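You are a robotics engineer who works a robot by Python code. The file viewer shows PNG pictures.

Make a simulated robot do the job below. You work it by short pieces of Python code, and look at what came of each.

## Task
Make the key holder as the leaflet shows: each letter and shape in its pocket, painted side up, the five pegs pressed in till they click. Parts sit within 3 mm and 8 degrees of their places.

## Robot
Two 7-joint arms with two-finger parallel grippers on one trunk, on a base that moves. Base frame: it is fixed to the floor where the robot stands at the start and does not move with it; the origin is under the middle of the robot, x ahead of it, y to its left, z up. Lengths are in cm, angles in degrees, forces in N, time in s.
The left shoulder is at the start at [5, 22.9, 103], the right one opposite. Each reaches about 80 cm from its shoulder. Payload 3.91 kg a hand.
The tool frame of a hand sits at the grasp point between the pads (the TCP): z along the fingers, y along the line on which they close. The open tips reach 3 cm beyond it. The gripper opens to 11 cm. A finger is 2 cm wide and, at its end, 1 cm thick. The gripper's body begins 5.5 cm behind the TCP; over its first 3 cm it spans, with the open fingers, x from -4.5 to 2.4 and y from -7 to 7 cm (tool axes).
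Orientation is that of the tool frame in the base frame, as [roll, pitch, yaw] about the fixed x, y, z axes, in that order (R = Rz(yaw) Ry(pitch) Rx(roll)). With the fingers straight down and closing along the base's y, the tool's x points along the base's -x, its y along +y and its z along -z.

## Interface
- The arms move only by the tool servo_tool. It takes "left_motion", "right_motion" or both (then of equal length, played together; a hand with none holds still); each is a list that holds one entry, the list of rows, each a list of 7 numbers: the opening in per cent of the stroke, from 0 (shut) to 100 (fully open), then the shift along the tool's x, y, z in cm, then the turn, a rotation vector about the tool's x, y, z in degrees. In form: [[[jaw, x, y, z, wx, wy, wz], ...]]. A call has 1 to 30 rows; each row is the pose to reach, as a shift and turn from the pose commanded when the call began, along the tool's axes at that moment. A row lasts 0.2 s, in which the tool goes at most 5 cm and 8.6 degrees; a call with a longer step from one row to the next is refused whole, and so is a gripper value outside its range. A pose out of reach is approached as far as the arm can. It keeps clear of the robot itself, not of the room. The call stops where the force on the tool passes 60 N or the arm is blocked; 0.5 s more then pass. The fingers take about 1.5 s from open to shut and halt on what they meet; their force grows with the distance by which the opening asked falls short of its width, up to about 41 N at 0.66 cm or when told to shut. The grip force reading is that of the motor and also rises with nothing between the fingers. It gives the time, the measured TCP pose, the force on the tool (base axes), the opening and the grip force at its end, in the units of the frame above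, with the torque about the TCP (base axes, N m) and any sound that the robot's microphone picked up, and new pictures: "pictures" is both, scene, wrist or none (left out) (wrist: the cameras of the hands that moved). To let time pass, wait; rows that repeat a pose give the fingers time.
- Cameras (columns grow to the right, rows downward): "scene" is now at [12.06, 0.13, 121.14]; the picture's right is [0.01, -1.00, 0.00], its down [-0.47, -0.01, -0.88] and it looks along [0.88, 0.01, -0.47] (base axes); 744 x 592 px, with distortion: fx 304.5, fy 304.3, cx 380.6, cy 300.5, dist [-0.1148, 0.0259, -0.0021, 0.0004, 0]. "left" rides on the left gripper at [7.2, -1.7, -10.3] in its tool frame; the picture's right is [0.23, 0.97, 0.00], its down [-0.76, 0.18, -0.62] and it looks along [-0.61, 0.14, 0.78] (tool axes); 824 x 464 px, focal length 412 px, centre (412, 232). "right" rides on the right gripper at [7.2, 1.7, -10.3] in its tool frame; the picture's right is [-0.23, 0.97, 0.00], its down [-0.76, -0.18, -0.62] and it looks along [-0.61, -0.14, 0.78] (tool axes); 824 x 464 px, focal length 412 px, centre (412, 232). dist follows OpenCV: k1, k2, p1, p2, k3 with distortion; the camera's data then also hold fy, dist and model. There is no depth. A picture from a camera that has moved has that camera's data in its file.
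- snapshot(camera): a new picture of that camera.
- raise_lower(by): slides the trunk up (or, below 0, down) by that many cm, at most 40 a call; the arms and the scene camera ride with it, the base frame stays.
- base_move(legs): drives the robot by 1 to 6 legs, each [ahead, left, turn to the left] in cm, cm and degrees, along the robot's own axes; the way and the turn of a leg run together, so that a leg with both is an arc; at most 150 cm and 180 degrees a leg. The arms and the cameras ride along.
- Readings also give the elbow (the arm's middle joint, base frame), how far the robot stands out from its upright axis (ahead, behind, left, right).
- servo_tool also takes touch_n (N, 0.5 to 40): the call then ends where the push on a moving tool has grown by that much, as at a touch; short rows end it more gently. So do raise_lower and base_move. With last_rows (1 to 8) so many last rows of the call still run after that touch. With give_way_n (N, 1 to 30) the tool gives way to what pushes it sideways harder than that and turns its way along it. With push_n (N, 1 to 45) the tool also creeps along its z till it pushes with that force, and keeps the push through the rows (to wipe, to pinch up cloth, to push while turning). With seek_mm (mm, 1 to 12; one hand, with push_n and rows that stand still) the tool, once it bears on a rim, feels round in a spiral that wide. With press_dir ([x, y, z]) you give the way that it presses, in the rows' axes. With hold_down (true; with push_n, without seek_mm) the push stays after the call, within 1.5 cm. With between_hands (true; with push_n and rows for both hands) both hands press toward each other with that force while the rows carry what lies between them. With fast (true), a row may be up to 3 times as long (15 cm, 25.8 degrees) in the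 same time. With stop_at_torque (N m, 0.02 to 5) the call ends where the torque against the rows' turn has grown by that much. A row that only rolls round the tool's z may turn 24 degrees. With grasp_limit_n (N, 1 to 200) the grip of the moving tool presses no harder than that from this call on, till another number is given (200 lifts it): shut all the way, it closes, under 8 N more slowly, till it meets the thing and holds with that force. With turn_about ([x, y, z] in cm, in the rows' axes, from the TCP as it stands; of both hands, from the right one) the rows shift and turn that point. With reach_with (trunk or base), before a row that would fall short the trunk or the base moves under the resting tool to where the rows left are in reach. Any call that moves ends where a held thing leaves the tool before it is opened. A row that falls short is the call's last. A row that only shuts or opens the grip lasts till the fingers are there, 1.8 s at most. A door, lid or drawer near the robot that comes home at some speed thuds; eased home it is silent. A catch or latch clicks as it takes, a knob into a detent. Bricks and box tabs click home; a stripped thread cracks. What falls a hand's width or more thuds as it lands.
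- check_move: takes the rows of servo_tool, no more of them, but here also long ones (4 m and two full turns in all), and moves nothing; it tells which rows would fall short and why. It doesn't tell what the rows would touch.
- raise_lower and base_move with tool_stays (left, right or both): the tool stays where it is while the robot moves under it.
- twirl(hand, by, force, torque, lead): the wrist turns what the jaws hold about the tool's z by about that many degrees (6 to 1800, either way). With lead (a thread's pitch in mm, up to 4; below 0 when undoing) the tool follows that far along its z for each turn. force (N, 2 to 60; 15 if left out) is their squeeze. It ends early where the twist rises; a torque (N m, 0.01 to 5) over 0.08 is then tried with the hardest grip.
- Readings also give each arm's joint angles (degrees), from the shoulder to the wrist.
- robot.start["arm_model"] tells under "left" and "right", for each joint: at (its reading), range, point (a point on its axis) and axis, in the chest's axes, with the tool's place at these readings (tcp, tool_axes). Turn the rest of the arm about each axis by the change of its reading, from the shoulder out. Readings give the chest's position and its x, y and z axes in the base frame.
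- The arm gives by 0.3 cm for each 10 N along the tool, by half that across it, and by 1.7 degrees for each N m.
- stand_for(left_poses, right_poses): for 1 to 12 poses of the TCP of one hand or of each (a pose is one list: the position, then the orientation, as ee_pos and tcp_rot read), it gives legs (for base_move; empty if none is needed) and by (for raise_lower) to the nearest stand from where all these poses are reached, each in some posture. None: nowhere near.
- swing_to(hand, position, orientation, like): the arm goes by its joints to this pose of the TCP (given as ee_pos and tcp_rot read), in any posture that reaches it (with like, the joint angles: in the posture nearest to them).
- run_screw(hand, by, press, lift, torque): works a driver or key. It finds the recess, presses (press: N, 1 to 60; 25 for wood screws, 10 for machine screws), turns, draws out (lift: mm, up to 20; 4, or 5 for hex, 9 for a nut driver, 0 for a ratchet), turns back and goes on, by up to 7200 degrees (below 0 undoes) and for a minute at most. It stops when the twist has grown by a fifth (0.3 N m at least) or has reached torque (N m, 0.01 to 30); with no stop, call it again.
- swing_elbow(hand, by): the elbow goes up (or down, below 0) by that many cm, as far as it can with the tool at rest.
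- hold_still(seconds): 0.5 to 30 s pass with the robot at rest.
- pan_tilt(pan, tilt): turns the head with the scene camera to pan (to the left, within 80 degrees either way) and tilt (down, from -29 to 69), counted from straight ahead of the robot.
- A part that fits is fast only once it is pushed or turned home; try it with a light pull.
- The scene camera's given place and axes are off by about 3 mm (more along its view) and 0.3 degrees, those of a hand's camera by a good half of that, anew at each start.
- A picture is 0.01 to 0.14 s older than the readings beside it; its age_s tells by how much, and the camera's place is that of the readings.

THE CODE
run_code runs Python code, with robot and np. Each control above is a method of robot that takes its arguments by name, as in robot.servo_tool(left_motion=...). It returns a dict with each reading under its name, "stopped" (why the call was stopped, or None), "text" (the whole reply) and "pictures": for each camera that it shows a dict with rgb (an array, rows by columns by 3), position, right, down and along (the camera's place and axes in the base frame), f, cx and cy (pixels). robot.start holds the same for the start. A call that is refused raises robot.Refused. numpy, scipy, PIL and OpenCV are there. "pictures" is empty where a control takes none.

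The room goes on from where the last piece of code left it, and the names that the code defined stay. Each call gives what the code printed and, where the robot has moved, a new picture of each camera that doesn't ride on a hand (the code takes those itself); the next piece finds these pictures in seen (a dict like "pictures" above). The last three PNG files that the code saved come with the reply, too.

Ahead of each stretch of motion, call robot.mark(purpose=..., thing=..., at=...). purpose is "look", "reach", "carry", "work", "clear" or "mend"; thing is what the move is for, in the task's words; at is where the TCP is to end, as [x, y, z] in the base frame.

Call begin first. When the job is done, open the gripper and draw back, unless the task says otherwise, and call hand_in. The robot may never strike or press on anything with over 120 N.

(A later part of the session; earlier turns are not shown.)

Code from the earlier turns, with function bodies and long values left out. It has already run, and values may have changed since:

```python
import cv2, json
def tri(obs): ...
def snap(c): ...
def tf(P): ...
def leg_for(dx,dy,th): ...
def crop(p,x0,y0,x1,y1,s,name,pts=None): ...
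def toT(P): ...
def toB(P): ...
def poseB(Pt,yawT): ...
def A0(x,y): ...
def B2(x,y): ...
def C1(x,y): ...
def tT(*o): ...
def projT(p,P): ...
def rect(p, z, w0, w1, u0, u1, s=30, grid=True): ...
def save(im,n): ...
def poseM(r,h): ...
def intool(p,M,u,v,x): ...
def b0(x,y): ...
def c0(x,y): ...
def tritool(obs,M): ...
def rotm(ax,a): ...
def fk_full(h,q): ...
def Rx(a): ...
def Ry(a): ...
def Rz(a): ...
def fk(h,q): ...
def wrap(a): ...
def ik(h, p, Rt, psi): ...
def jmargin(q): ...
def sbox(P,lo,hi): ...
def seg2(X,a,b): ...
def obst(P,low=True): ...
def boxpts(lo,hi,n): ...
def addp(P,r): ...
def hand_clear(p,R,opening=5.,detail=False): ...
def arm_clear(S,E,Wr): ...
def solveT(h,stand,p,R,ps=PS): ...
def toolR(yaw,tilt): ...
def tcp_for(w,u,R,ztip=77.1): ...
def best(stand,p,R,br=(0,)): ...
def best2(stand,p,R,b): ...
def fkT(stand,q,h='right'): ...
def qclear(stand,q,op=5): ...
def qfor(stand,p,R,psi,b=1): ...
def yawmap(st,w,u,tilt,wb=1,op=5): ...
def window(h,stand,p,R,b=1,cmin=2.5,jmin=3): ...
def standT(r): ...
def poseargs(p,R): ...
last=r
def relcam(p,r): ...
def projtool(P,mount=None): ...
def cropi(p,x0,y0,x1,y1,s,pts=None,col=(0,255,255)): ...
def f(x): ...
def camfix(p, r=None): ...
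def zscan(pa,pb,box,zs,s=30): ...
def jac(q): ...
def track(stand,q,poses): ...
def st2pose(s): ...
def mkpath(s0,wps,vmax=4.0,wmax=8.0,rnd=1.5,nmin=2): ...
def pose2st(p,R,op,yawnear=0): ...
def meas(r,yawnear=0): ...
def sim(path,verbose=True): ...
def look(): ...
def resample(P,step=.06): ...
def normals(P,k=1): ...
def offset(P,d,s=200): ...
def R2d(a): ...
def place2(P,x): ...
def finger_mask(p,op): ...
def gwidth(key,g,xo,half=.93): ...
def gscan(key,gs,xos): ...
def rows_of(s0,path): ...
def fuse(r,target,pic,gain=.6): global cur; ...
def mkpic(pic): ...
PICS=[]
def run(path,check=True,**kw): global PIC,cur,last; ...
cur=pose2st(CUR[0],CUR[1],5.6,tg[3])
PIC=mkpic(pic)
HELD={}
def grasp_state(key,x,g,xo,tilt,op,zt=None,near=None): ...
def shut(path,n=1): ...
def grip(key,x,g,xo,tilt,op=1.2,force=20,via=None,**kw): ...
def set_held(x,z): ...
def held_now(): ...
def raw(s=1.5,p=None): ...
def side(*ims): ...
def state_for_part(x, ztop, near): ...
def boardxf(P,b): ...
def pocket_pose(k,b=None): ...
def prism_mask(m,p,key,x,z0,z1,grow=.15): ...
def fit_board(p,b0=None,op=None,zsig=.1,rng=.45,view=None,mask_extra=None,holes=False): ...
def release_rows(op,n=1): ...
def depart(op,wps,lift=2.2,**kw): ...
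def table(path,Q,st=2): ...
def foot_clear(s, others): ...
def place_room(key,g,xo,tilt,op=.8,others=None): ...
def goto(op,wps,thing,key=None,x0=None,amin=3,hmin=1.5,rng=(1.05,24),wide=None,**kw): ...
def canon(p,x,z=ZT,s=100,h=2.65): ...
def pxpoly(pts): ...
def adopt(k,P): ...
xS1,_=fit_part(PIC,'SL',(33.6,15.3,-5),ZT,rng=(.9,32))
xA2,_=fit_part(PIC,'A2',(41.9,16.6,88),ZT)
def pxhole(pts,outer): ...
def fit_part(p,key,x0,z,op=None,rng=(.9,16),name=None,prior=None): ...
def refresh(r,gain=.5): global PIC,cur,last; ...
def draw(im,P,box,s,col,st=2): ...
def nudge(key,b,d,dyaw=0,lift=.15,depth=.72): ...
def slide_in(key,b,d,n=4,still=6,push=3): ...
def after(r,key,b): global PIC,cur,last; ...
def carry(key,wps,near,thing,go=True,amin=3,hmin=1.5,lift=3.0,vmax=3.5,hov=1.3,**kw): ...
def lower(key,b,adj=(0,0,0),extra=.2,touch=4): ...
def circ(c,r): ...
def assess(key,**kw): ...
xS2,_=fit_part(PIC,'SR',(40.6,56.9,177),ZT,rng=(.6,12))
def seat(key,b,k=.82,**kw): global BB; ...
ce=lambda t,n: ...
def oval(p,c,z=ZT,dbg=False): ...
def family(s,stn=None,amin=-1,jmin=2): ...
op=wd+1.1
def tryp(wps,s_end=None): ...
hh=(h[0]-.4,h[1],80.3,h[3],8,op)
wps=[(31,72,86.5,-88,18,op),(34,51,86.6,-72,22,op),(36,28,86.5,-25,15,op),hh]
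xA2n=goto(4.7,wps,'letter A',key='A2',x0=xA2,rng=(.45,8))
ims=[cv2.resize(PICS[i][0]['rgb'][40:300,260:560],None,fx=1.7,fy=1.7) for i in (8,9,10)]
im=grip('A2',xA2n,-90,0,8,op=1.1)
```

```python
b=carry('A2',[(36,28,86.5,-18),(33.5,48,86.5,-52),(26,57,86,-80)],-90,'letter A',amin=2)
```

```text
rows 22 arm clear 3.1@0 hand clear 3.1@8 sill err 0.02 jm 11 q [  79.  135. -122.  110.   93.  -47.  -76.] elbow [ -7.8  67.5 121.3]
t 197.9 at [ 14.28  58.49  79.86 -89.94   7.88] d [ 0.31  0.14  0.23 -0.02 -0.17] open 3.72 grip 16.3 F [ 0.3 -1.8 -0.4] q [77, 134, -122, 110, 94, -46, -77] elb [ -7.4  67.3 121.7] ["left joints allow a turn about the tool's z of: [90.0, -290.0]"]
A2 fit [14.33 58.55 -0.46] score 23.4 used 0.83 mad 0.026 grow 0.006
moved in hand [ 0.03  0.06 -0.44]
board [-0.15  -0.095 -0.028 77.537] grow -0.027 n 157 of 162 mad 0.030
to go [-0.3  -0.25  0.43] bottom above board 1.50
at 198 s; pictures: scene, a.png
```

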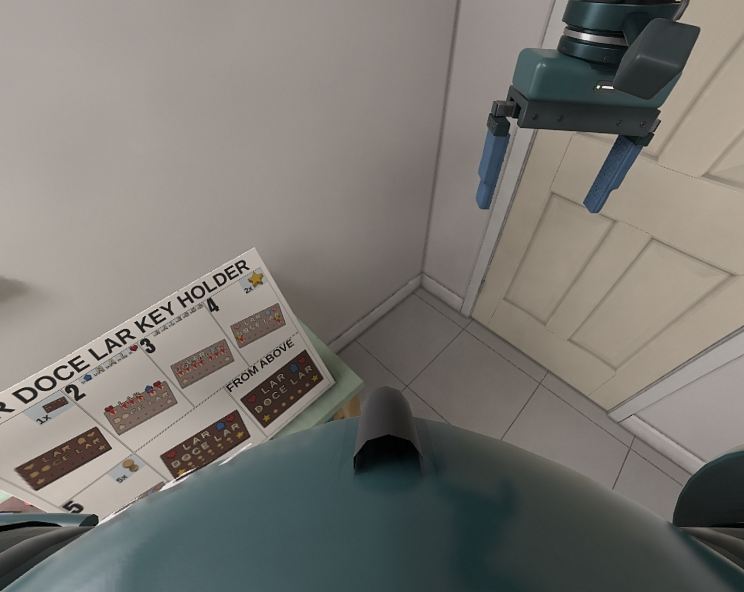

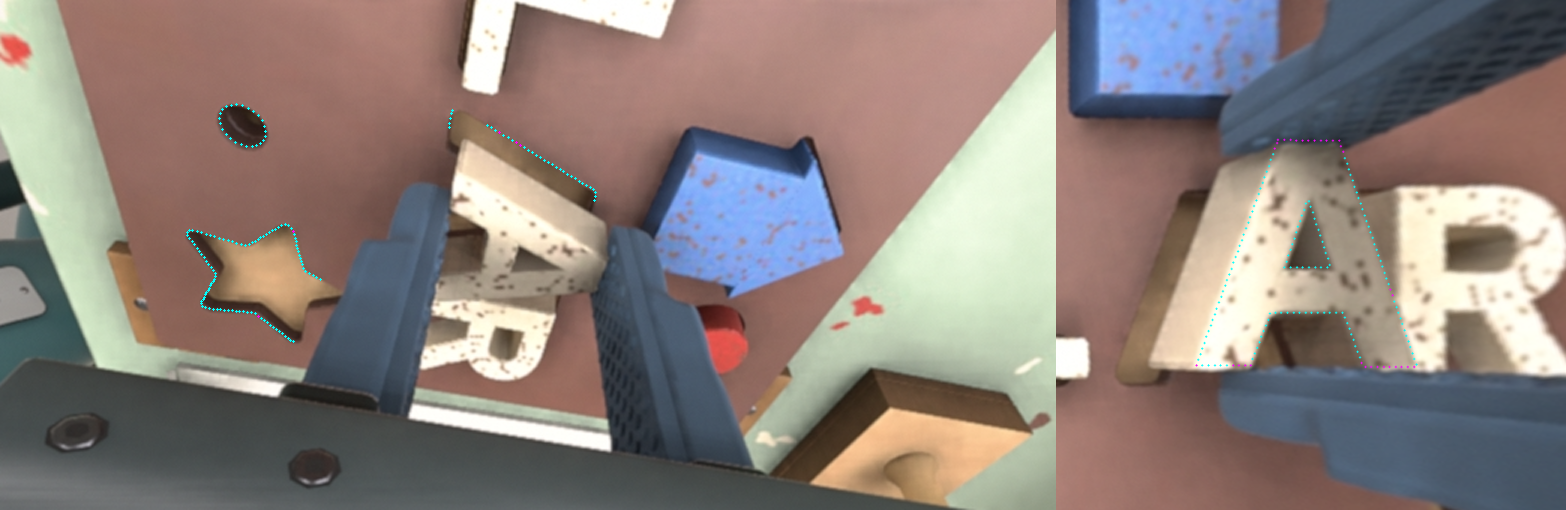

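```python
seat('A2',b)
```

```text
STOPPED: stopped in row 8 (left hand): the force on the tool changed by as much as was asked; the commanded pose now lies on the row's line, as far along as the tool got
t 200.2 at [ 14.14  58.26  77.99 -89.86   7.91] d [ 0.1  -0.02  0.3  -0.35  0.02] open 3.72 grip 17.4 F [-0.3  0.3  0.8] q [79, 132, -126, 109, 93, -43, -75] elb [ -6.   67.4 121.1] ["left joints allow a turn about the tool's z of: [90.0, -290.0]", "stopped in row 8 (left hand): the force on the tool changed by as much as was asked; the commanded pose now lies on the row's line, as far along as the tool got"]
bottom below the board top: 0.37 xy off [ 0.1  -0.02 -0.35]
A2 fit [14.2  58.31 -0.36] score 26.8 used 0.82 mad 0.015 grow 0.006
moved in hand [ 0.01 -0.01  0.02]
board [-0.063 -0.017  0.02  77.585] grow -0.027 n 119 of 125 mad 0.029
to go [-0.07  0.06  0.38] bottom above board -0.42
at 200 s; pictures: scene, a.png
```

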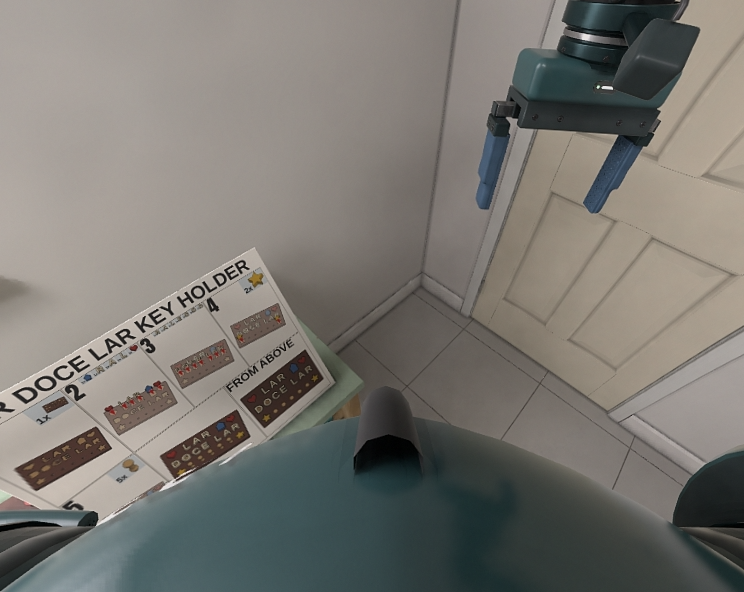

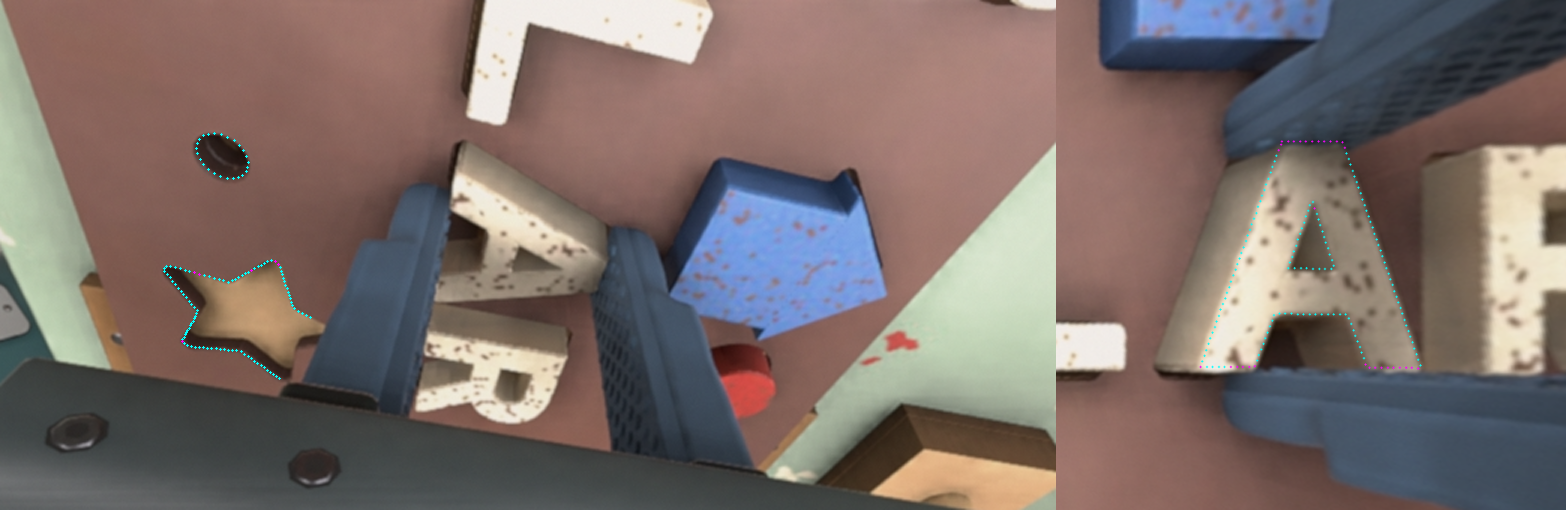

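```python
print(pocket_pose('SL'),pocket_pose('SR'),xS1,xS2)
gscan('SL',range(-90,-17,9),[0])
stn=standT(last)
def best(s,stn=None):
    f=family(s,stn,amin=2,jmin=1)
    f=[o for o in f if o[1][0]>30]
    if not f: return 'none'
    o=max(f,key=lambda o:o[2]);return 'psi %.0f..%.0f best %.0f jm %.0f ac %.1f q %s'%(f[0][0],f[-1][0],o[0],o[2],o[3],o[1].round(0))
for key in ('SL','SR'):
  for yaw in (18,-18,-54,-90,-126):
    for tl in (0,8,15):
        p=pocket_pose(key);s_=np.array([p[0],p[1],77.95,yaw,tl,5])
        print(key,yaw,tl,'hand %.1f'%min(v for k,v in hand_clear(*st2pose(s_),5,True).items() if k!='table'),best(s_))
```

```text
[ 7.253 83.819  0.   ] [ 7.312 53.468  0.   ] [33.911 15.303 -4.645] [ 40.664  56.866 176.569]
xo 0 -90:4.08 -81:4.36 -72:4.51 -63:4.34 -54:4.06 -45:4.34 -36:4.49 -27:4.35 -18:4.07
SL 18 0 hand 30.6 psi 72..94 best 80 jm 10 ac 19.7 q [  82.  136. -137.   66.  124.  -47.  -23.]
SL 18 8 hand 30.6 psi 32..86 best 32 jm 33 ac 14.2 q [137.  89.  82.  72. -95. -54. -99.]
SL 18 15 hand 30.3 psi 72..82 best 76 jm 5 ac 19.5 q [  77.  141. -142.   76.  143.  -25.  -39.]
SL -18 0 hand 30.2 psi 72..94 best 80 jm 10 ac 19.7 q [  82.  136. -137.   66.  124.  -47.  -59.]
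SL -18 8 hand 30.6 psi 30..88 best 32 jm 35 ac 14.7 q [ 107.   93.  112.   66. -100.  -60. -130.]
SL -18 15 hand 31.0 psi 26..84 best 30 jm 37 ac 14.8 q [ 125.   96.   91.   64.  -91.  -67. -135.]
SL -54 0 hand 30.2 psi 72..94 best 80 jm 10 ac 19.7 q [  82.  136. -137.   66.  124.  -47.  -95.]
SL -54 8 hand 31.1 psi 28..94 best 34 jm 14 ac 15.7 q [  98.   96.  124.   59. -111.  -62. -158.]
SL -54 15 hand 32.0 psi 14..98 best 36 jm 16 ac 17.3 q [ 100.  102.  125.   51. -114.  -68. -156.]
SL -90 0 hand 30.6 psi 72..94 best 80 jm 10 ac 19.7 q [  82.  136. -137.   66.  124.  -47. -131.]
SL -90 8 hand 30.7 psi 26..104 best 84 jm 11 ac 19.0 q [  91.  136. -136.   54.  126.  -60. -140.]
SL -90 15 hand 30.7 psi 82..120 best 90 jm 12 ac 17.9 q [ 102.  135. -133.   40.  121.  -74. -146.]
SL -126 0 hand 28.1 psi 78..94 best 84 jm 8 ac 19.5 q [  86.  139. -133.   66.  116.  -51. -164.]
SL -126 8 hand 27.4 psi 30..110 best 34 jm 30 ac 14.6 q [ 119.   94.  103.   54. -122.  -62.  142.]
SL -126 15 hand 27.0 psi 18..44 best 30 jm 23 ac 14.2 q [ 142.  101.   72.   40. -121.  -75.  149.]
SR 18 0 hand 1.1 psi 30..94 best 36 jm 15 ac 3.2 q [ 106.   46.  131.  129.  -60.  -43. -121.]
SR 18 8 hand 1.0 psi 26..90 best 32 jm 11 ac 3.5 q [  98.   45.  136.  133.  -46.  -56. -130.]
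SR 18 15 hand 1.0 psi 26..86 best 36 jm 9 ac 4.9 q [ 104.   54.  137.  135.  -35.  -59. -148.]
SR -18 0 hand -0.1 psi 30..94 best 68 jm 15 ac 8.8 q [  32.  118. -111.  129.   41.  -19.   67.]
SR -18 8 hand 0.5 psi 26..88 best 66 jm 14 ac 11.1 q [  37.  119. -120.  130.    4.  -19.   98.]
SR -18 15 hand 1.6 psi 24..82 best 62 jm 13 ac 12.7 q [  36.  118. -126.  131.  -30.  -24.  129.]
SR -54 0 hand 1.7 psi 34..94 best 44 jm 15 ac 5.1 q [124.  55. 125. 129. -56. -30. 154.]
SR -54 8 hand 3.0 psi 30..88 best 44 jm 17 ac 7.6 q [131.  61. 117. 127. -65. -37. 154.]
SR -54 15 hand 3.5 psi 26..84 best 62 jm 19 ac 13.0 q [  33.  119. -123.  125.  -65.  -12.  130.]
SR -90 0 hand 2.2 psi 30..94 best 36 jm 15 ac 3.2 q [106.  46. 131. 129. -60. -43. 131.]
SR -90 8 hand 3.4 psi 30..90 best 38 jm 20 ac 4.9 q [113.  54. 126. 124. -74. -44. 136.]
SR -90 15 hand 4.6 psi 28..90 best 38 jm 24 ac 6.2 q [114.  58. 123. 120. -85. -49. 142.]
SR -126 0 hand -0.2 psi 30..94 best 36 jm 15 ac 3.2 q [106.  46. 131. 129. -60. -43.  95.]
SR -126 8 hand 0.9 psi 32..94 best 40 jm 21 ac 4.2 q [116.  53. 126. 123. -81. -37. 107.]
SR -126 15 hand 1.9 psi 34..96 best 44 jm 26 ac 5.7 q [ 126.   59.  120.  118. -103.  -33.  124.]
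at 200 s; pictures: none, as the robot has not moved
```

```python
def chain(q,s0,legs,stn=None,vmax=3.5,verbose=True):
    stn=standT(last) if stn is None else stn;q=np.array(q,float);s0=np.array(s0,float);res=[]
    for name,wps in legs:
        path=mkpath(s0,[np.array(w,float) for w in wps],vmax=vmax);Q,err=track(stn,q,[st2pose(x) for x in path])
        ac=[qclear(stn,x)[0] for x in Q];hd=[hand_clear(*st2pose(x),max(x[5],2),True) for x in path]
        for h_ in hd: h_.pop('table')
        hc=[min(h_.values()) for h_ in hd];i=int(np.argmin(hc));jm=jmargin(Q)
        if verbose: print('%-8s rows %d ac %.1f@%d hc %.1f@%d %s jm %.0f@%d err %.2f'%(name,len(path),min(ac),np.argmin(ac),hc[i],i,min(hd[i],key=hd[i].get),jm.min(),jm.argmin(),err.max()),Q[-1].round(0),'|q6|min %.0f'%abs(Q[:,5]).min())
        q=Q[-1];s0=path[-1];res.append((min(ac),hc[i],jm.min(),err.max()))
    return q,s0,res
xs2=np.array([xS2[0],xS2[1],xS2[2]-72]);xs1=np.array([xS1[0],xS1[1],xS1[2]+72])
q0=np.array(last['left_joint angles'])
def up(s,d): s=np.array(s,float);s[2]+=d;return s
for first,second in (('SR','SL'),('SL','SR')):
  for t2,t1 in ((15,8),(15,15)):
    print(first,t2,t1)
    g2,_=grasp_state('SL',xs2,-90,0,t2,1.1,near=0);g1,_=grasp_state('SL',xs1,-90,0,t1,1.1,near=0)
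    pa,_=grasp_state('SL',pocket_pose(first),-90,0,t2,1.1,near=-90);pa[2]+=1.23
    pb,_=grasp_state('SL',pocket_pose(second),-90,0,t1,1.1,near=-90);pb[2]+=1.23
    mid=lambda k,t:[(22,58,85,-70,t,5)] if k=='SR' else [(24,68,85,-55,t,5)]
    legs=[('to s2',[up(cur,2.5),(27,60,83.5,-35,t2,5),up(g2,3.6),g2]),('carry',[up(g2,3),(27,60,83.5,-35,t2,5),up(pa,4),pa]),
          ('to s1',[up(pa,2.5)]+mid(first,t1)+[(33.5,48,86.5,-60,15,5),(35,28,86.5,-30,t1,5),up(g1,3.6),g1]),('carry',[up(g1,3),(35,28,86.5,-30,t1,5),(33.5,48,86.5,-52,t1,5)]+mid(second,t1)+[up(pb,4),pb])]
    chain(q0,cur,legs)
print(g2,g1)
```

```text
SR 15 8
to s2    rows 16 ac 7.3@15 hc 2.9@14 sill jm 13@1 err 0.01 [  71.   93. -117.   69.  100.  -36.   35.] |q6|min 36
carry    rows 17 ac 7.6@0 hc 3.0@0 sill jm 3@14 err 0.01 [  80.  141. -132.  120.   91.  -39.  -77.] |q6|min 39
to s1    rows 22 ac 2.0@21 hc 2.9@16 pegs jm 5@0 err 0.02 [ 71.  56. -98.  80.  76. -59.  51.] |q6|min 41
carry    rows 26 ac 2.6@0 hc 2.6@3 pegs jm 5@23 err 0.02 [ 100.  141. -125.   54.  108.  -68. -135.] |q6|min 57
SR 15 15
to s2    rows 16 ac 7.3@15 hc 2.9@14 sill jm 13@1 err 0.01 [  71.   93. -117.   69.  100.  -36.   35.] |q6|min 36
carry    rows 17 ac 7.6@0 hc 3.0@0 sill jm 3@14 err 0.01 [  80.  141. -132.  120.   91.  -39.  -77.] |q6|min 39
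to s1    rows 22 ac 1.1@21 hc 1.5@21 prop jm 5@0 err 0.02 [ 70.  59. -99.  87.  66. -55.  60.] |q6|min 41
carry    rows 26 ac 1.7@0 hc 1.7@0 prop jm 7@22 err 0.02 [ 105.  137. -126.   40.  112.  -77. -144.] |q6|min 51
SL 15 8
to s2    rows 16 ac 7.3@15 hc 2.9@14 sill jm 13@1 err 0.01 [  71.   93. -117.   69.  100.  -36.   35.] |q6|min 36
carry    rows 18 ac 7.6@0 hc 3.0@0 sill jm 6@13 err 0.01 [ 106.  137. -126.   40.  112.  -78. -144.] |q6|min 39
to s1    rows 26 ac 2.0@25 hc 2.9@21 pegs jm 7@2 err 0.02 [ 71.  56. -99.  80.  76. -59.  52.] |q6|min 54
carry    rows 22 ac 2.7@0 hc 2.6@3 pegs jm 6@19 err 0.02 [  77.  138. -131.  124.   76.  -39.  -60.] |q6|min 39
SL 15 15
to s2    rows 16 ac 7.3@15 hc 2.9@14 sill jm 13@1 err 0.01 [  71.   93. -117.   69.  100.  -36.   35.] |q6|min 36
carry    rows 18 ac 7.6@0 hc 3.0@0 sill jm 6@13 err 0.01 [ 106.  137. -126.   40.  112.  -78. -144.] |q6|min 39
to s1    rows 26 ac 1.3@25 hc 1.5@25 prop jm 8@2 err 0.01 [  71.   59. -100.   86.   66.  -54.   61.] |q6|min 53
carry    rows 22 ac 1.9@0 hc 1.7@0 prop jm 2@19 err 0.02 [  81.  142. -132.  120.   90.  -41.  -77.] |q6|min 41
[40.578 57.197 76.809 14.569 15.     5.175] [ 34.043  15.619  76.809 -22.645  15.      5.175]
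at 200 s; pictures: none, as the robot has not moved
```

```python
for t in (12,13,14,15):
    g2,wd=grasp_state('SL',xs2,-90,-.1,t,1.2,near=0);print(t,g2.round(2),{k:round(v,1) for k,v in hand_clear(*st2pose(g2),5.3,True).items()})
g2,wd=grasp_state('SL',xs2,-90,-.1,14,1.2,near=0)
hv=g2.copy();hv[2]=80.3;hv[:2]-=R2d(hv[3])@[.7,0]
xst=goto(4.5,[(27,60,83.5,-35,14,5.3),hv],'star',key='SL',x0=xs2,rng=(.45,8))
```

```text
12 [40.49 57.15 76.76 14.57 12.    5.33] {'wall': np.float64(4.7), 'sill': np.float64(2.1), 'leaf': np.float64(15.0), 'prop': np.float64(17.1), 'table': np.float64(5.4), 'pegs': np.float64(4.6)}
13 [40.49 57.15 76.77 14.57 13.    5.33] {'wall': np.float64(4.8), 'sill': np.float64(2.5), 'leaf': np.float64(14.7), 'prop': np.float64(16.9), 'table': np.float64(5.4), 'pegs': np.float64(4.5)}
14 [40.49 57.15 76.79 14.57 14.    5.33] {'wall': np.float64(5.0), 'sill': np.float64(2.8), 'leaf': np.float64(14.3), 'prop': np.float64(16.8), 'table': np.float64(5.3), 'pegs': np.float64(4.3)}
15 [40.49 57.15 76.81 14.57 15.    5.33] {'wall': np.float64(5.1), 'sill': np.float64(3.2), 'leaf': np.float64(14.0), 'prop': np.float64(16.6), 'table': np.float64(5.3), 'pegs': np.float64(4.2)}
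rows 16 arm clear 8.1@15 hand clear 2.6@12 pegs err 0.02 jm 13 q [  74.   99. -111.   75.   94.  -44.   37.] elbow [ 10.2  60.7 118.4]
t 203.8 at [39.8  57.02 80.25 15.09 13.71] d [-0.01  0.08 -0.08  0.52 -0.29] open 5.3 grip 0.1 F [ 0.  -0.4 -0.1] q [72, 98, -110, 75, 94, -43, 38] elb [ 10.3  60.3 118.6] ["left joints allow a turn about the tool's z of: [210.0, -130.0]"]
SL fit [ 40.78  57.11 104.56] score 28.1 used 1.00 mad 0.024 grow 0.034
at 204 s; pictures: scene, a.png
```

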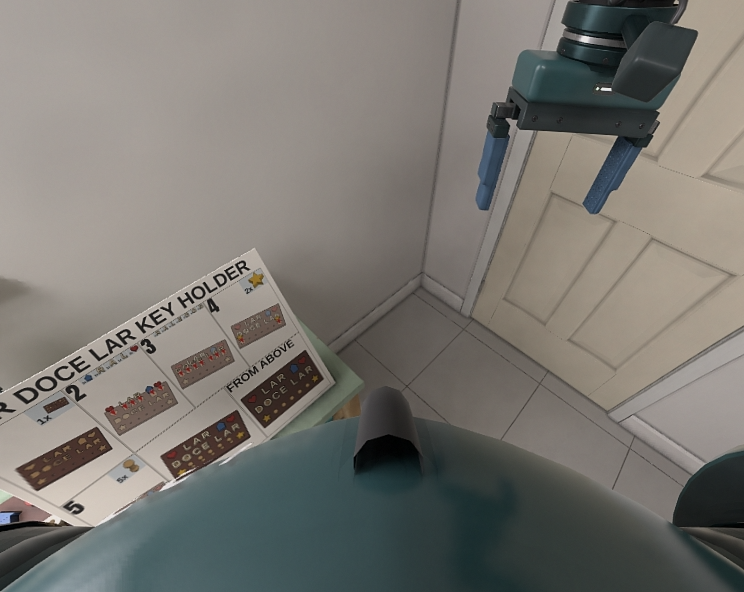

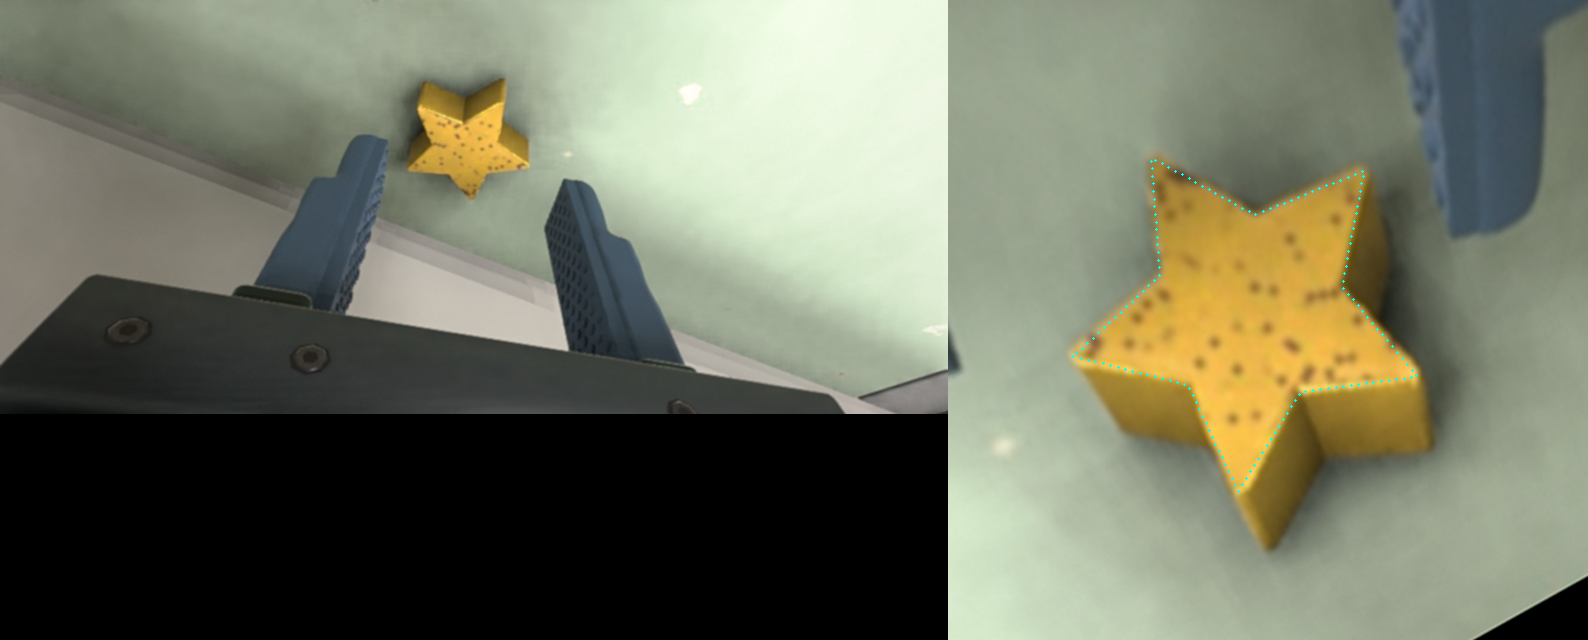

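```python
im=grip('SL',xst,-90,-.1,13,op=1.15)
print(HELD['width'],held_now())
save(side(cv2.resize(PIC['rgb'][:360,150:700],None,fx=1.5,fy=1.5,interpolation=cv2.INTER_CUBIC),im),'a.png')
carry('SL',[(30,64,83,-25),(18,74,83,-65)],-90,'star',go=False,amin=2)
```

```text
target [40.61 57.39 76.77 14.56 13.    5.28] width 4.13
rows 4 arm clear 6.6@3 hand clear 2.2@1 sill err 0.01 jm 32 q [  69.   92. -115.   67.  104.  -37.   32.] elbow [ 12.7  58.5 117.3]
t 206.1 at [40.52 57.4  76.74 14.25 13.  ] d [-0.15 -0.   -0.06 -0.3  -0.  ] open 4.13 grip 19.8 F [-0.1  0.5 -0.3] q [68, 92, -115, 67, 104, -38, 32] elb [ 12.5  58.4 117.4] ["left joints allow a turn about the tool's z of: [200.0, -140.0]"]
SL fit [ 40.63  57.17 104.34] score 21.6 used 0.90 mad 0.024 grow 0.005
4.126989918232157 (array([ 40.628,  57.168, 104.339]), np.float64(77.39999999999999))
rows 19 arm clear 7.2@0 hand clear 2.6@0 sill err 0.02 jm 6 q [ 100.  139. -124.   47.  112.  -75. -141.] elbow [ -9.6  67.3 113.4]
0 [40.1 57.4 78.2 14.  13.   0. ] [  70.   95. -113.   70.  100.  -40.   33.] elb [ 12.  59. 118.] arm 7.2 hand 2.6 sill
2 [36.6 59.5 80.8  1.2 13.   0. ] [  72.  106. -111.   79.  100.  -41.   17.] elb [  7.  63. 120.] arm 10.8 hand 5.8 pegs
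4 [ 32.8  62.1  82.1 -14.   13.    0. ] [  74.  115. -113.   83.  105.  -42.   -7.] elb [  3.  65. 121.] arm 13.3 hand 8.0 pegs
6 [ 28.7  65.1  83.  -29.2  13.    0. ] [  79.  123. -115.   85.  109.  -46.  -32.] elb [ -1.  66. 120.] arm 16.5 hand 11.0 sill
8 [ 24.2  68.9  83.  -44.5  13.    0. ] [  84.  130. -117.   82.  112.  -52.  -58.] elb [ -5.  67. 119.] arm 20.6 hand 14.5 sill
10 [ 19.6  72.7  83.  -59.7  13.    0. ] [  88.  135. -118.   77.  114.  -59.  -83.] elb [ -8.  68. 118.] arm 23.2 hand 18.3 sill
12 [ 14.6  77.2  82.7 -72.1  13.    0. ] [  91.  139. -119.   69.  114.  -66. -106.] elb [-10.  68. 117.] arm 22.8 hand 23.0 sill
14 [  9.7  81.8  82.3 -82.6  13.    0. ] [  94.  141. -120.   58.  114.  -73. -127.] elb [-11.  68. 116.] arm 22.2 hand 27.8 sill
16 [  7.5  83.9  80.7 -90.1  13.    0. ] [  98.  139. -122.   49.  113.  -75. -140.] elb [-10.  67. 114.] arm 20.7 hand 30.4 sill
18 [  7.5  83.9  79.7 -90.1  13.    0. ] [ 100.  139. -124.   47.  112.  -75. -141.] elb [-10.  67. 113.] arm 19.7 hand 30.4 sill
18 [  7.5  83.9  79.7 -90.1  13.    0. ] [ 100.  139. -124.   47.  112.  -75. -141.] elb [-10.  67. 113.] arm 19.7 hand 30.4 sill
NOT RUN
at 206 s; pictures: scene, a.png
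```

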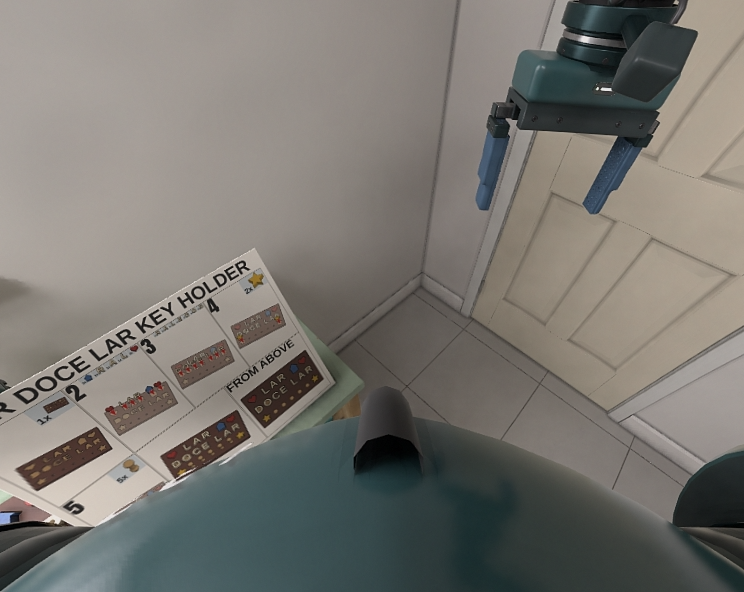

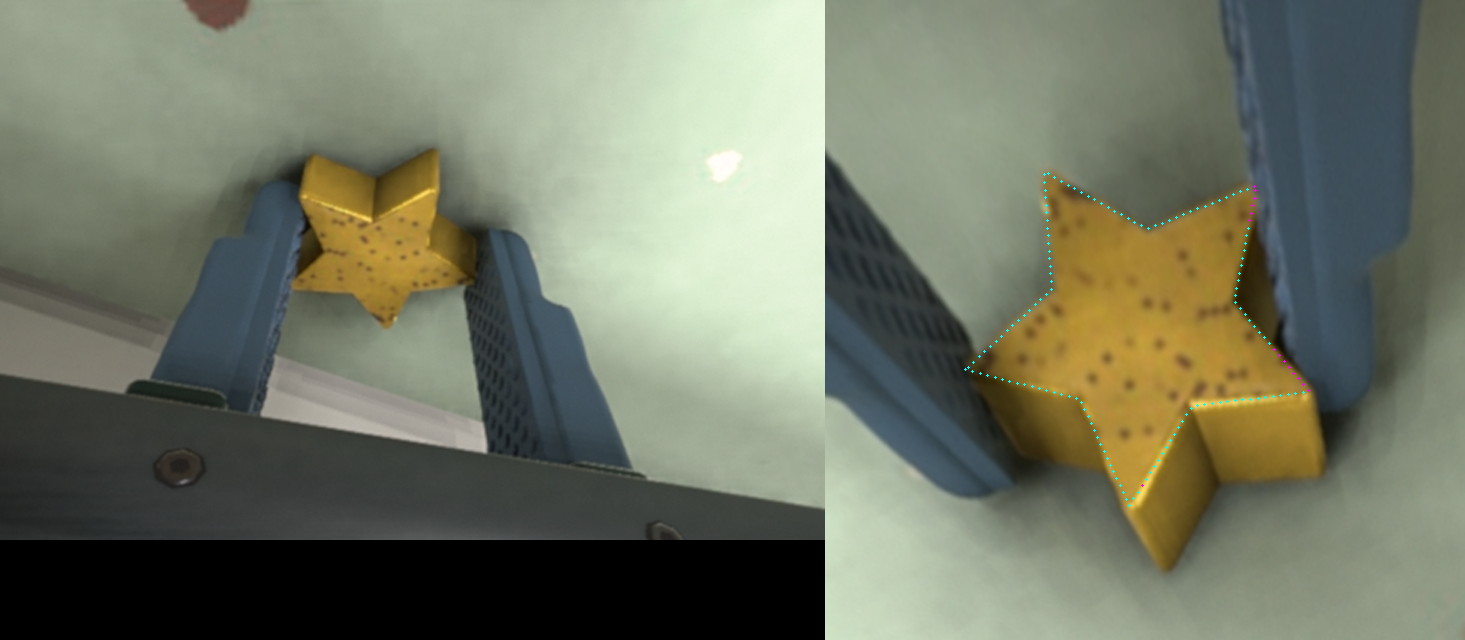

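```python
b=carry('SL',[(30,64,83,-25),(18,74,83,-65)],-90,'star',amin=2)
```

```text
rows 19 arm clear 7.2@0 hand clear 2.6@0 sill err 0.02 jm 6 q [ 100.  139. -124.   47.  112.  -75. -141.] elbow [ -9.6  67.3 113.4]
t 210.4 at [  7.55  83.96  79.57 -90.03  13.16] d [ 0.07  0.16 -0.28  0.06  0.16] open 4.13 grip 19.9 F [-0.5  0.2  0.4] q [102, 139, -122, 46, 110, -76, -141] elb [ -9.8  67.4 112.7] ["left joints allow a turn about the tool's z of: [30.0, -320.0]"]
SL fit [ 7.32 83.95  0.72] score 20.1 used 0.92 mad 0.030 grow 0.012
moved in hand [0.01 0.04 0.66]
board [-0.111 -0.092 -0.005 77.65 ] grow -0.022 n 70 of 91 mad 0.030
to go [-0.1  -0.24 -0.72] bottom above board 1.08
at 210 s; pictures: scene, a.png
```

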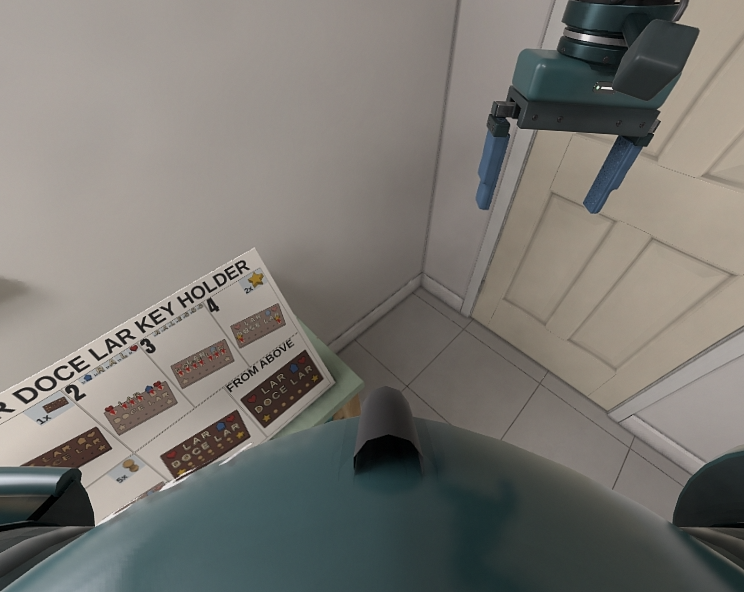

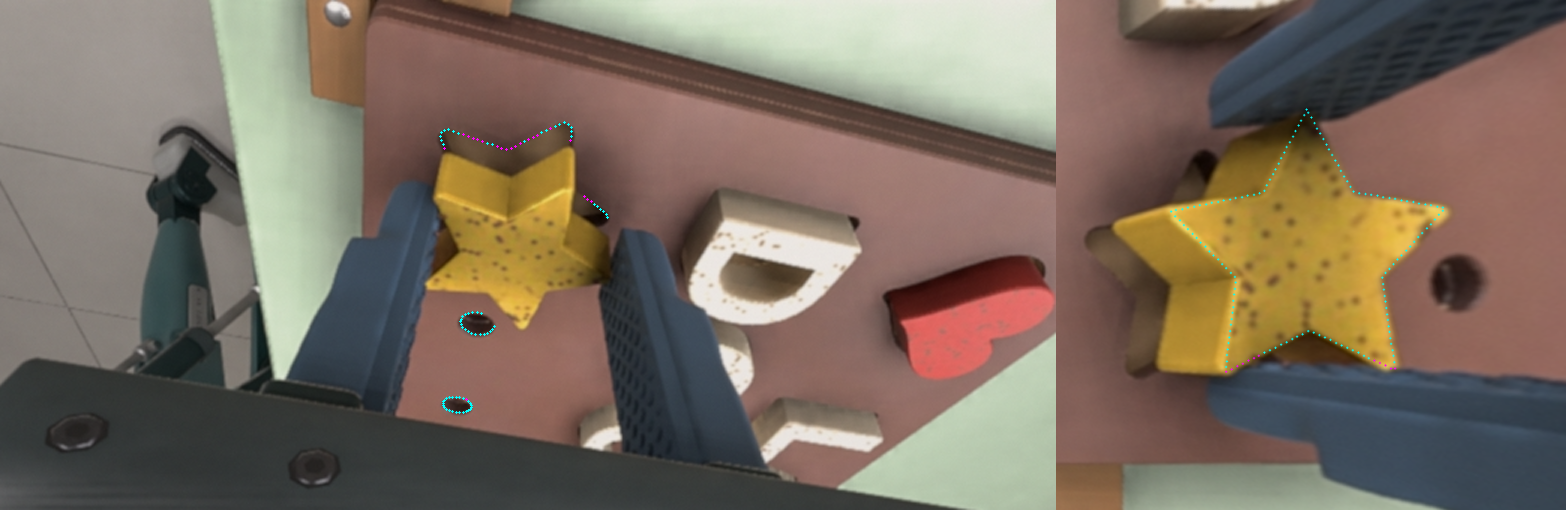

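```python
seat('SL',b)
```

```text
STOPPED: stopped in row 8 (left hand): the force on the tool changed by as much as was asked; the commanded pose now lies on the row's line, as far along as the tool got
t 212.7 at [  7.47  83.84  78.15 -91.02  13.21] d [ 0.    0.08  0.33 -0.27  0.06] open 4.13 grip 19.6 F [-0.   0.8  0.4] q [104, 139, -124, 45, 109, -76, -142] elb [ -9.4  66.9 111.3] ["left joints allow a turn about the tool's z of: [30.0, -320.0]", "stopped in row 8 (left hand): the force on the tool changed by as much as was asked; the commanded pose now lies on the row's line, as far along as the tool got"]
bottom below the board top: 0.34 xy off [ 0.01  0.08 -0.27]
SL fit [ 7.23 83.82 -0.27] score 21.2 used 0.92 mad 0.029 grow 0.011
moved in hand [-0.01 -0.01 -0.  ]
board [-0.17  -0.113  0.    77.598] grow -0.036 n 25 of 25 mad 0.025
to go [-0.08 -0.13  0.27] bottom above board -0.29
at 213 s; pictures: scene, a.png
```

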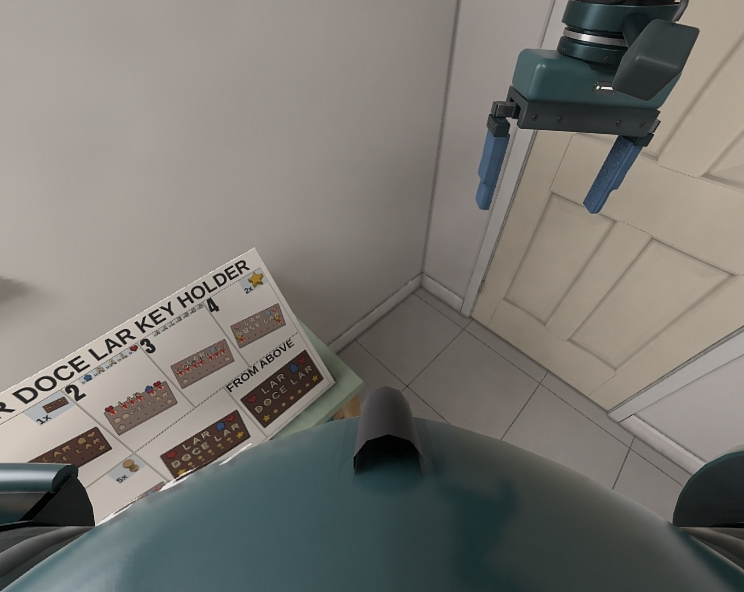

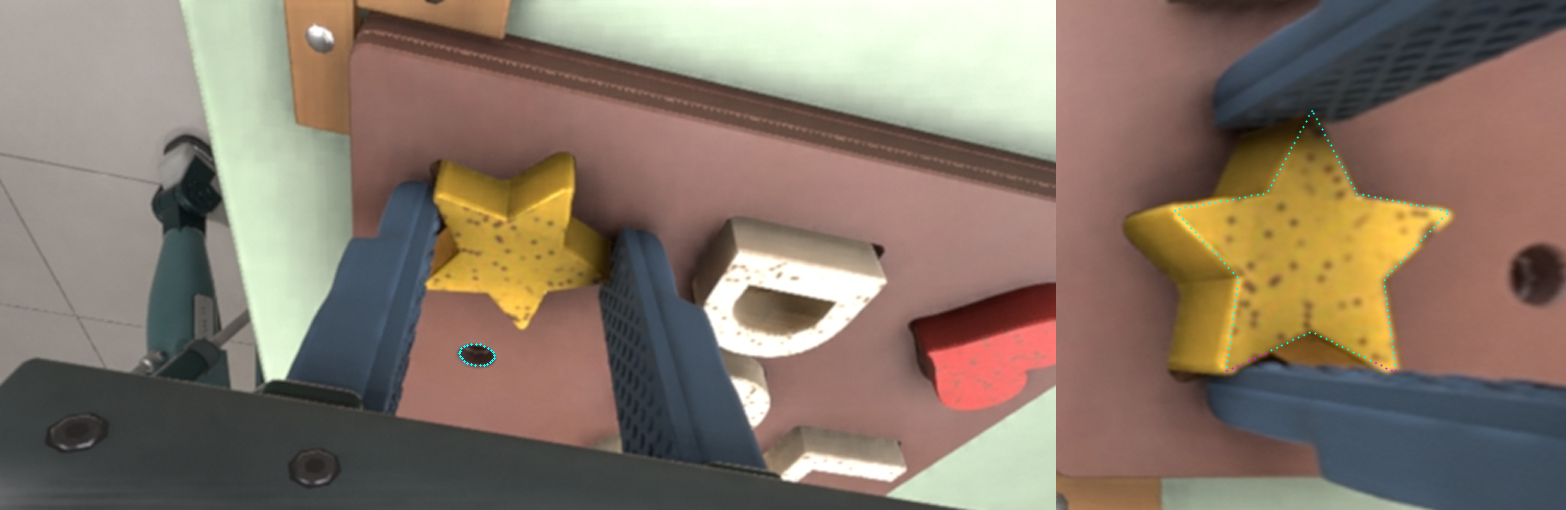

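```python
q0=np.array(last['left_joint angles'])
g1,wd=grasp_state('SR',xs1,-90,-.06,8,1.15,near=0)
hv=g1.copy();hv[2]=80.3;hv[:2]-=R2d(hv[3])@[.4,0]
pb,_=grasp_state('SR',pocket_pose('SR'),-90,0,8,1.1,near=-90);pb[2]+=1.23
for wps in ([(26,68,86.5,-75,14,5.3),(33.5,50,86.6,-62,16,5.3),(35,27,86.5,-35,12,5.3),hv],[(29,70,86.5,-88,18,5.3),(33.5,51,86.6,-72,20,5.3),(35,27,86.5,-40,14,5.3),hv]):
    chain(q0,cur,[('to s1',[up(cur,2.2)]+wps+[g1]),('carry',[up(g1,3),(34.5,26,86.5,-30,8,5),(33.5,48,86.5,-52,8,5),(22,58,85,-80,8,5),up(pb,4),pb])])
```

```text
to s1    rows 26 ac 2.5@25 hc 3.0@25 prop jm 7@1 err 0.01 [  75.   56. -104.   80.   78.  -57.   52.] |q6|min 55
carry    rows 22 ac 3.2@0 hc 2.9@3 pegs jm 3@19 err 0.02 [  82.  142. -132.  124.   74.  -45.  -62.] |q6|min 45
to s1    rows 27 ac 3.0@26 hc 3.0@26 prop jm 8@0 err 0.02 [  78.   55. -110.   80.   81.  -55.   53.] |q6|min 54
carry    rows 22 ac 3.7@0 hc 2.9@3 pegs jm 1@19 err 0.02 [  85.  143. -132.  124.   74.  -48.  -63.] |q6|min 48
at 213 s; pictures: none, as the robot has not moved
```

```python
xst=goto(5.0,[(26,68,86.5,-75,14,5.3),(33.5,50,86.6,-62,16,5.3),(35,27,86.5,-35,12,5.3),hv],'star',key='SR',x0=xs1,rng=(.45,8))
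print('arm clear',qclear(standT(last),np.array(last['left_joint angles'])))
```

```text
rows 27 arm clear 4.0@26 hand clear 3.1@26 prop err 0.02 jm 7 q [  79.   59. -103.   85.   79.  -62.   53.] elbow [ 20.8  42.6 114.2]
t 218.6 at [ 33.69  15.83  80.24 -22.69   7.8 ] d [ 0.14  0.09 -0.1  -0.05 -0.2 ] open 5.23 grip 0.1 F [-0.  -0.9 -0.1] q [77, 59, -102, 85, 78, -62, 53] elb [ 21.   42.7 113.8] ["left joints allow a turn about the tool's z of: [220.0, -120.0]"]
SR fit [33.99 15.42 67.36] score 24.2 used 0.98 mad 0.020 grow 0.020
arm clear (np.float64(3.801427568832919), np.float64(3.05743923759754))
at 219 s; pictures: scene, a.png
```

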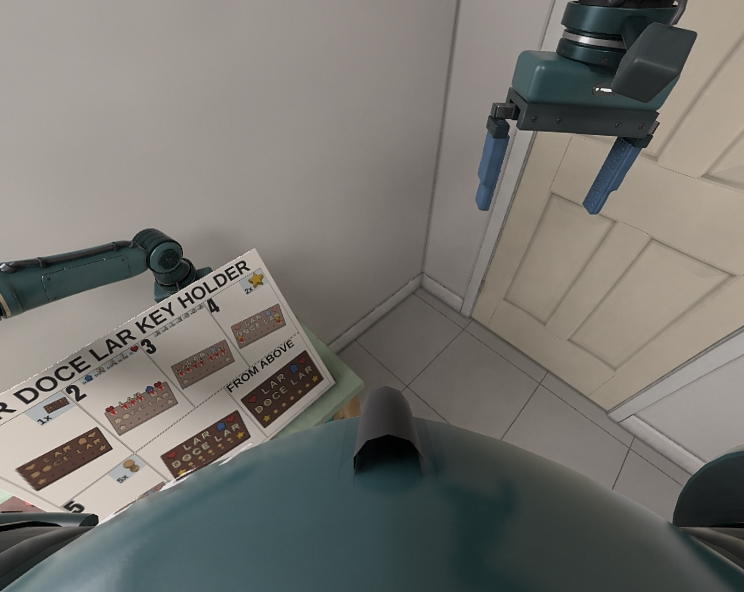

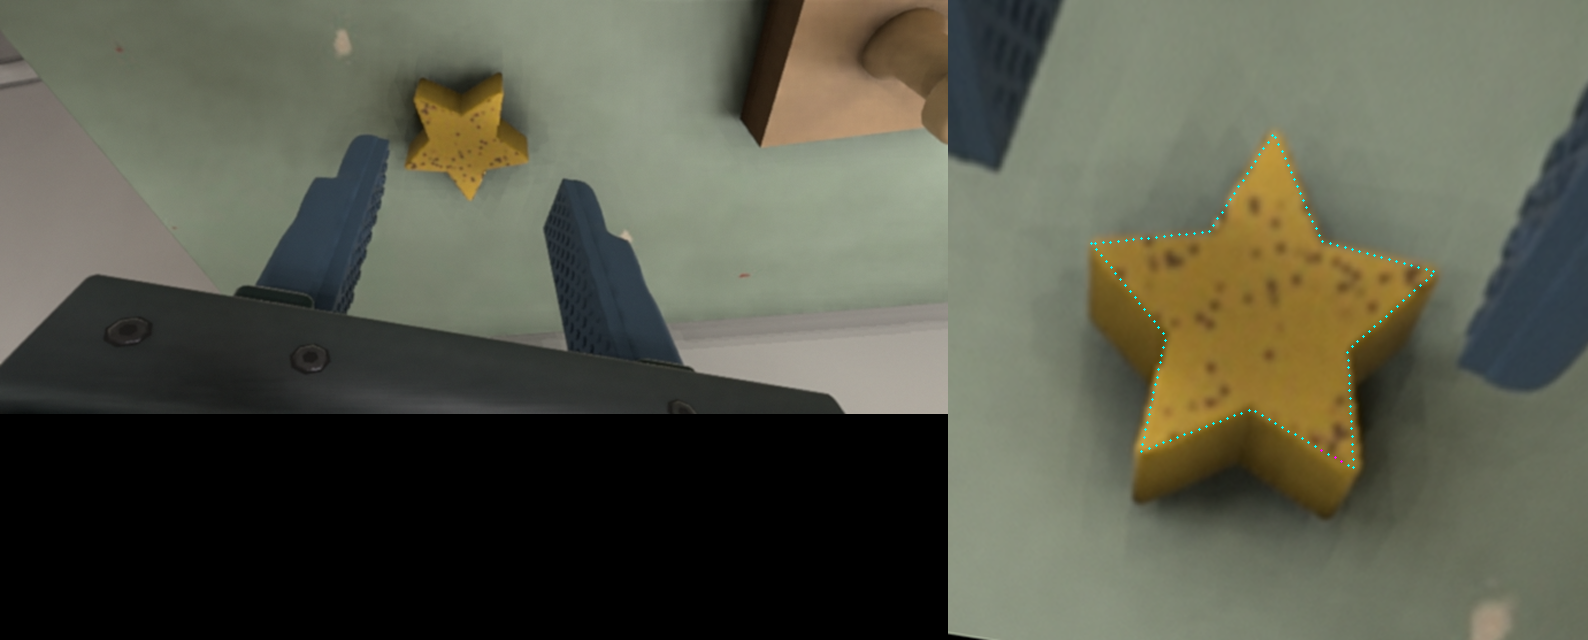

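```python
im=grip('SR',xst,-90,-.06,8,op=1.15)
print(HELD['width'],held_now())
save(side(cv2.resize(PIC['rgb'][:360,150:700],None,fx=1.5,fy=1.5,interpolation=cv2.INTER_CUBIC),im),'a.png')
q0=np.array(last['left_joint angles'])
for wps in ([(34.5,25,86.5,-25),(33.5,48,86.5,-45),(22,58,84,-70),(12,57,82.3,-85)],[(34.5,25,86.5,-25),(33.5,48,86.5,-52),(24,57,84,-88),(13,56.5,82.3,-90)],[(34.5,25,86.5,-20),(33.5,48,86.5,-25),(24,58,84,-50),(13,57,82.3,-80)]):
    chain(q0,cur,[('carry',[up(cur,3)]+[list(w)+[8,4] for w in wps]+[up(pb,2.5),pb])])
```

```text
target [ 34.06  15.74  76.69 -22.64   8.     5.26] width 4.11
rows 4 arm clear 2.4@3 hand clear 3.0@3 prop err 0.01 jm 44 q [  74.   56. -103.   80.   78.  -57.   52.] elbow [ 20.7  41.3 112.6]
t 220.7 at [ 34.22  15.73  76.66 -22.22   7.89] d [ 0.26 -0.02 -0.05  0.43 -0.11] open 4.13 grip 18.4 F [-0.4 -0.7  0.6] q [76, 56, -106, 79, 80, -57, 52] elb [ 20.9  41.2 112.6] ["left joints allow a turn about the tool's z of: [220.0, -120.0]"]
SR fit [33.99 15.56 71.27] score 17.9 used 0.95 mad 0.029 grow 0.010
4.109788296959903 (array([33.987, 15.555, 71.267]), np.float64(77.4))
carry    rows 22 ac 3.4@0 hc 3.2@12 pegs jm 3@19 err 0.01 [  83.  143. -131.  125.   74.  -46.  -62.] |q6|min 46
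carry    rows 22 ac 3.4@0 hc 3.0@12 pegs jm 3@19 err 0.01 [  83.  142. -131.  125.   74.  -46.  -62.] |q6|min 46
carry    rows 23 ac 3.4@0 hc 3.3@3 pegs jm 3@20 err 0.02 [  82.  142. -131.  125.   74.  -45.  -62.] |q6|min 45
at 221 s; pictures: scene, a.png
```

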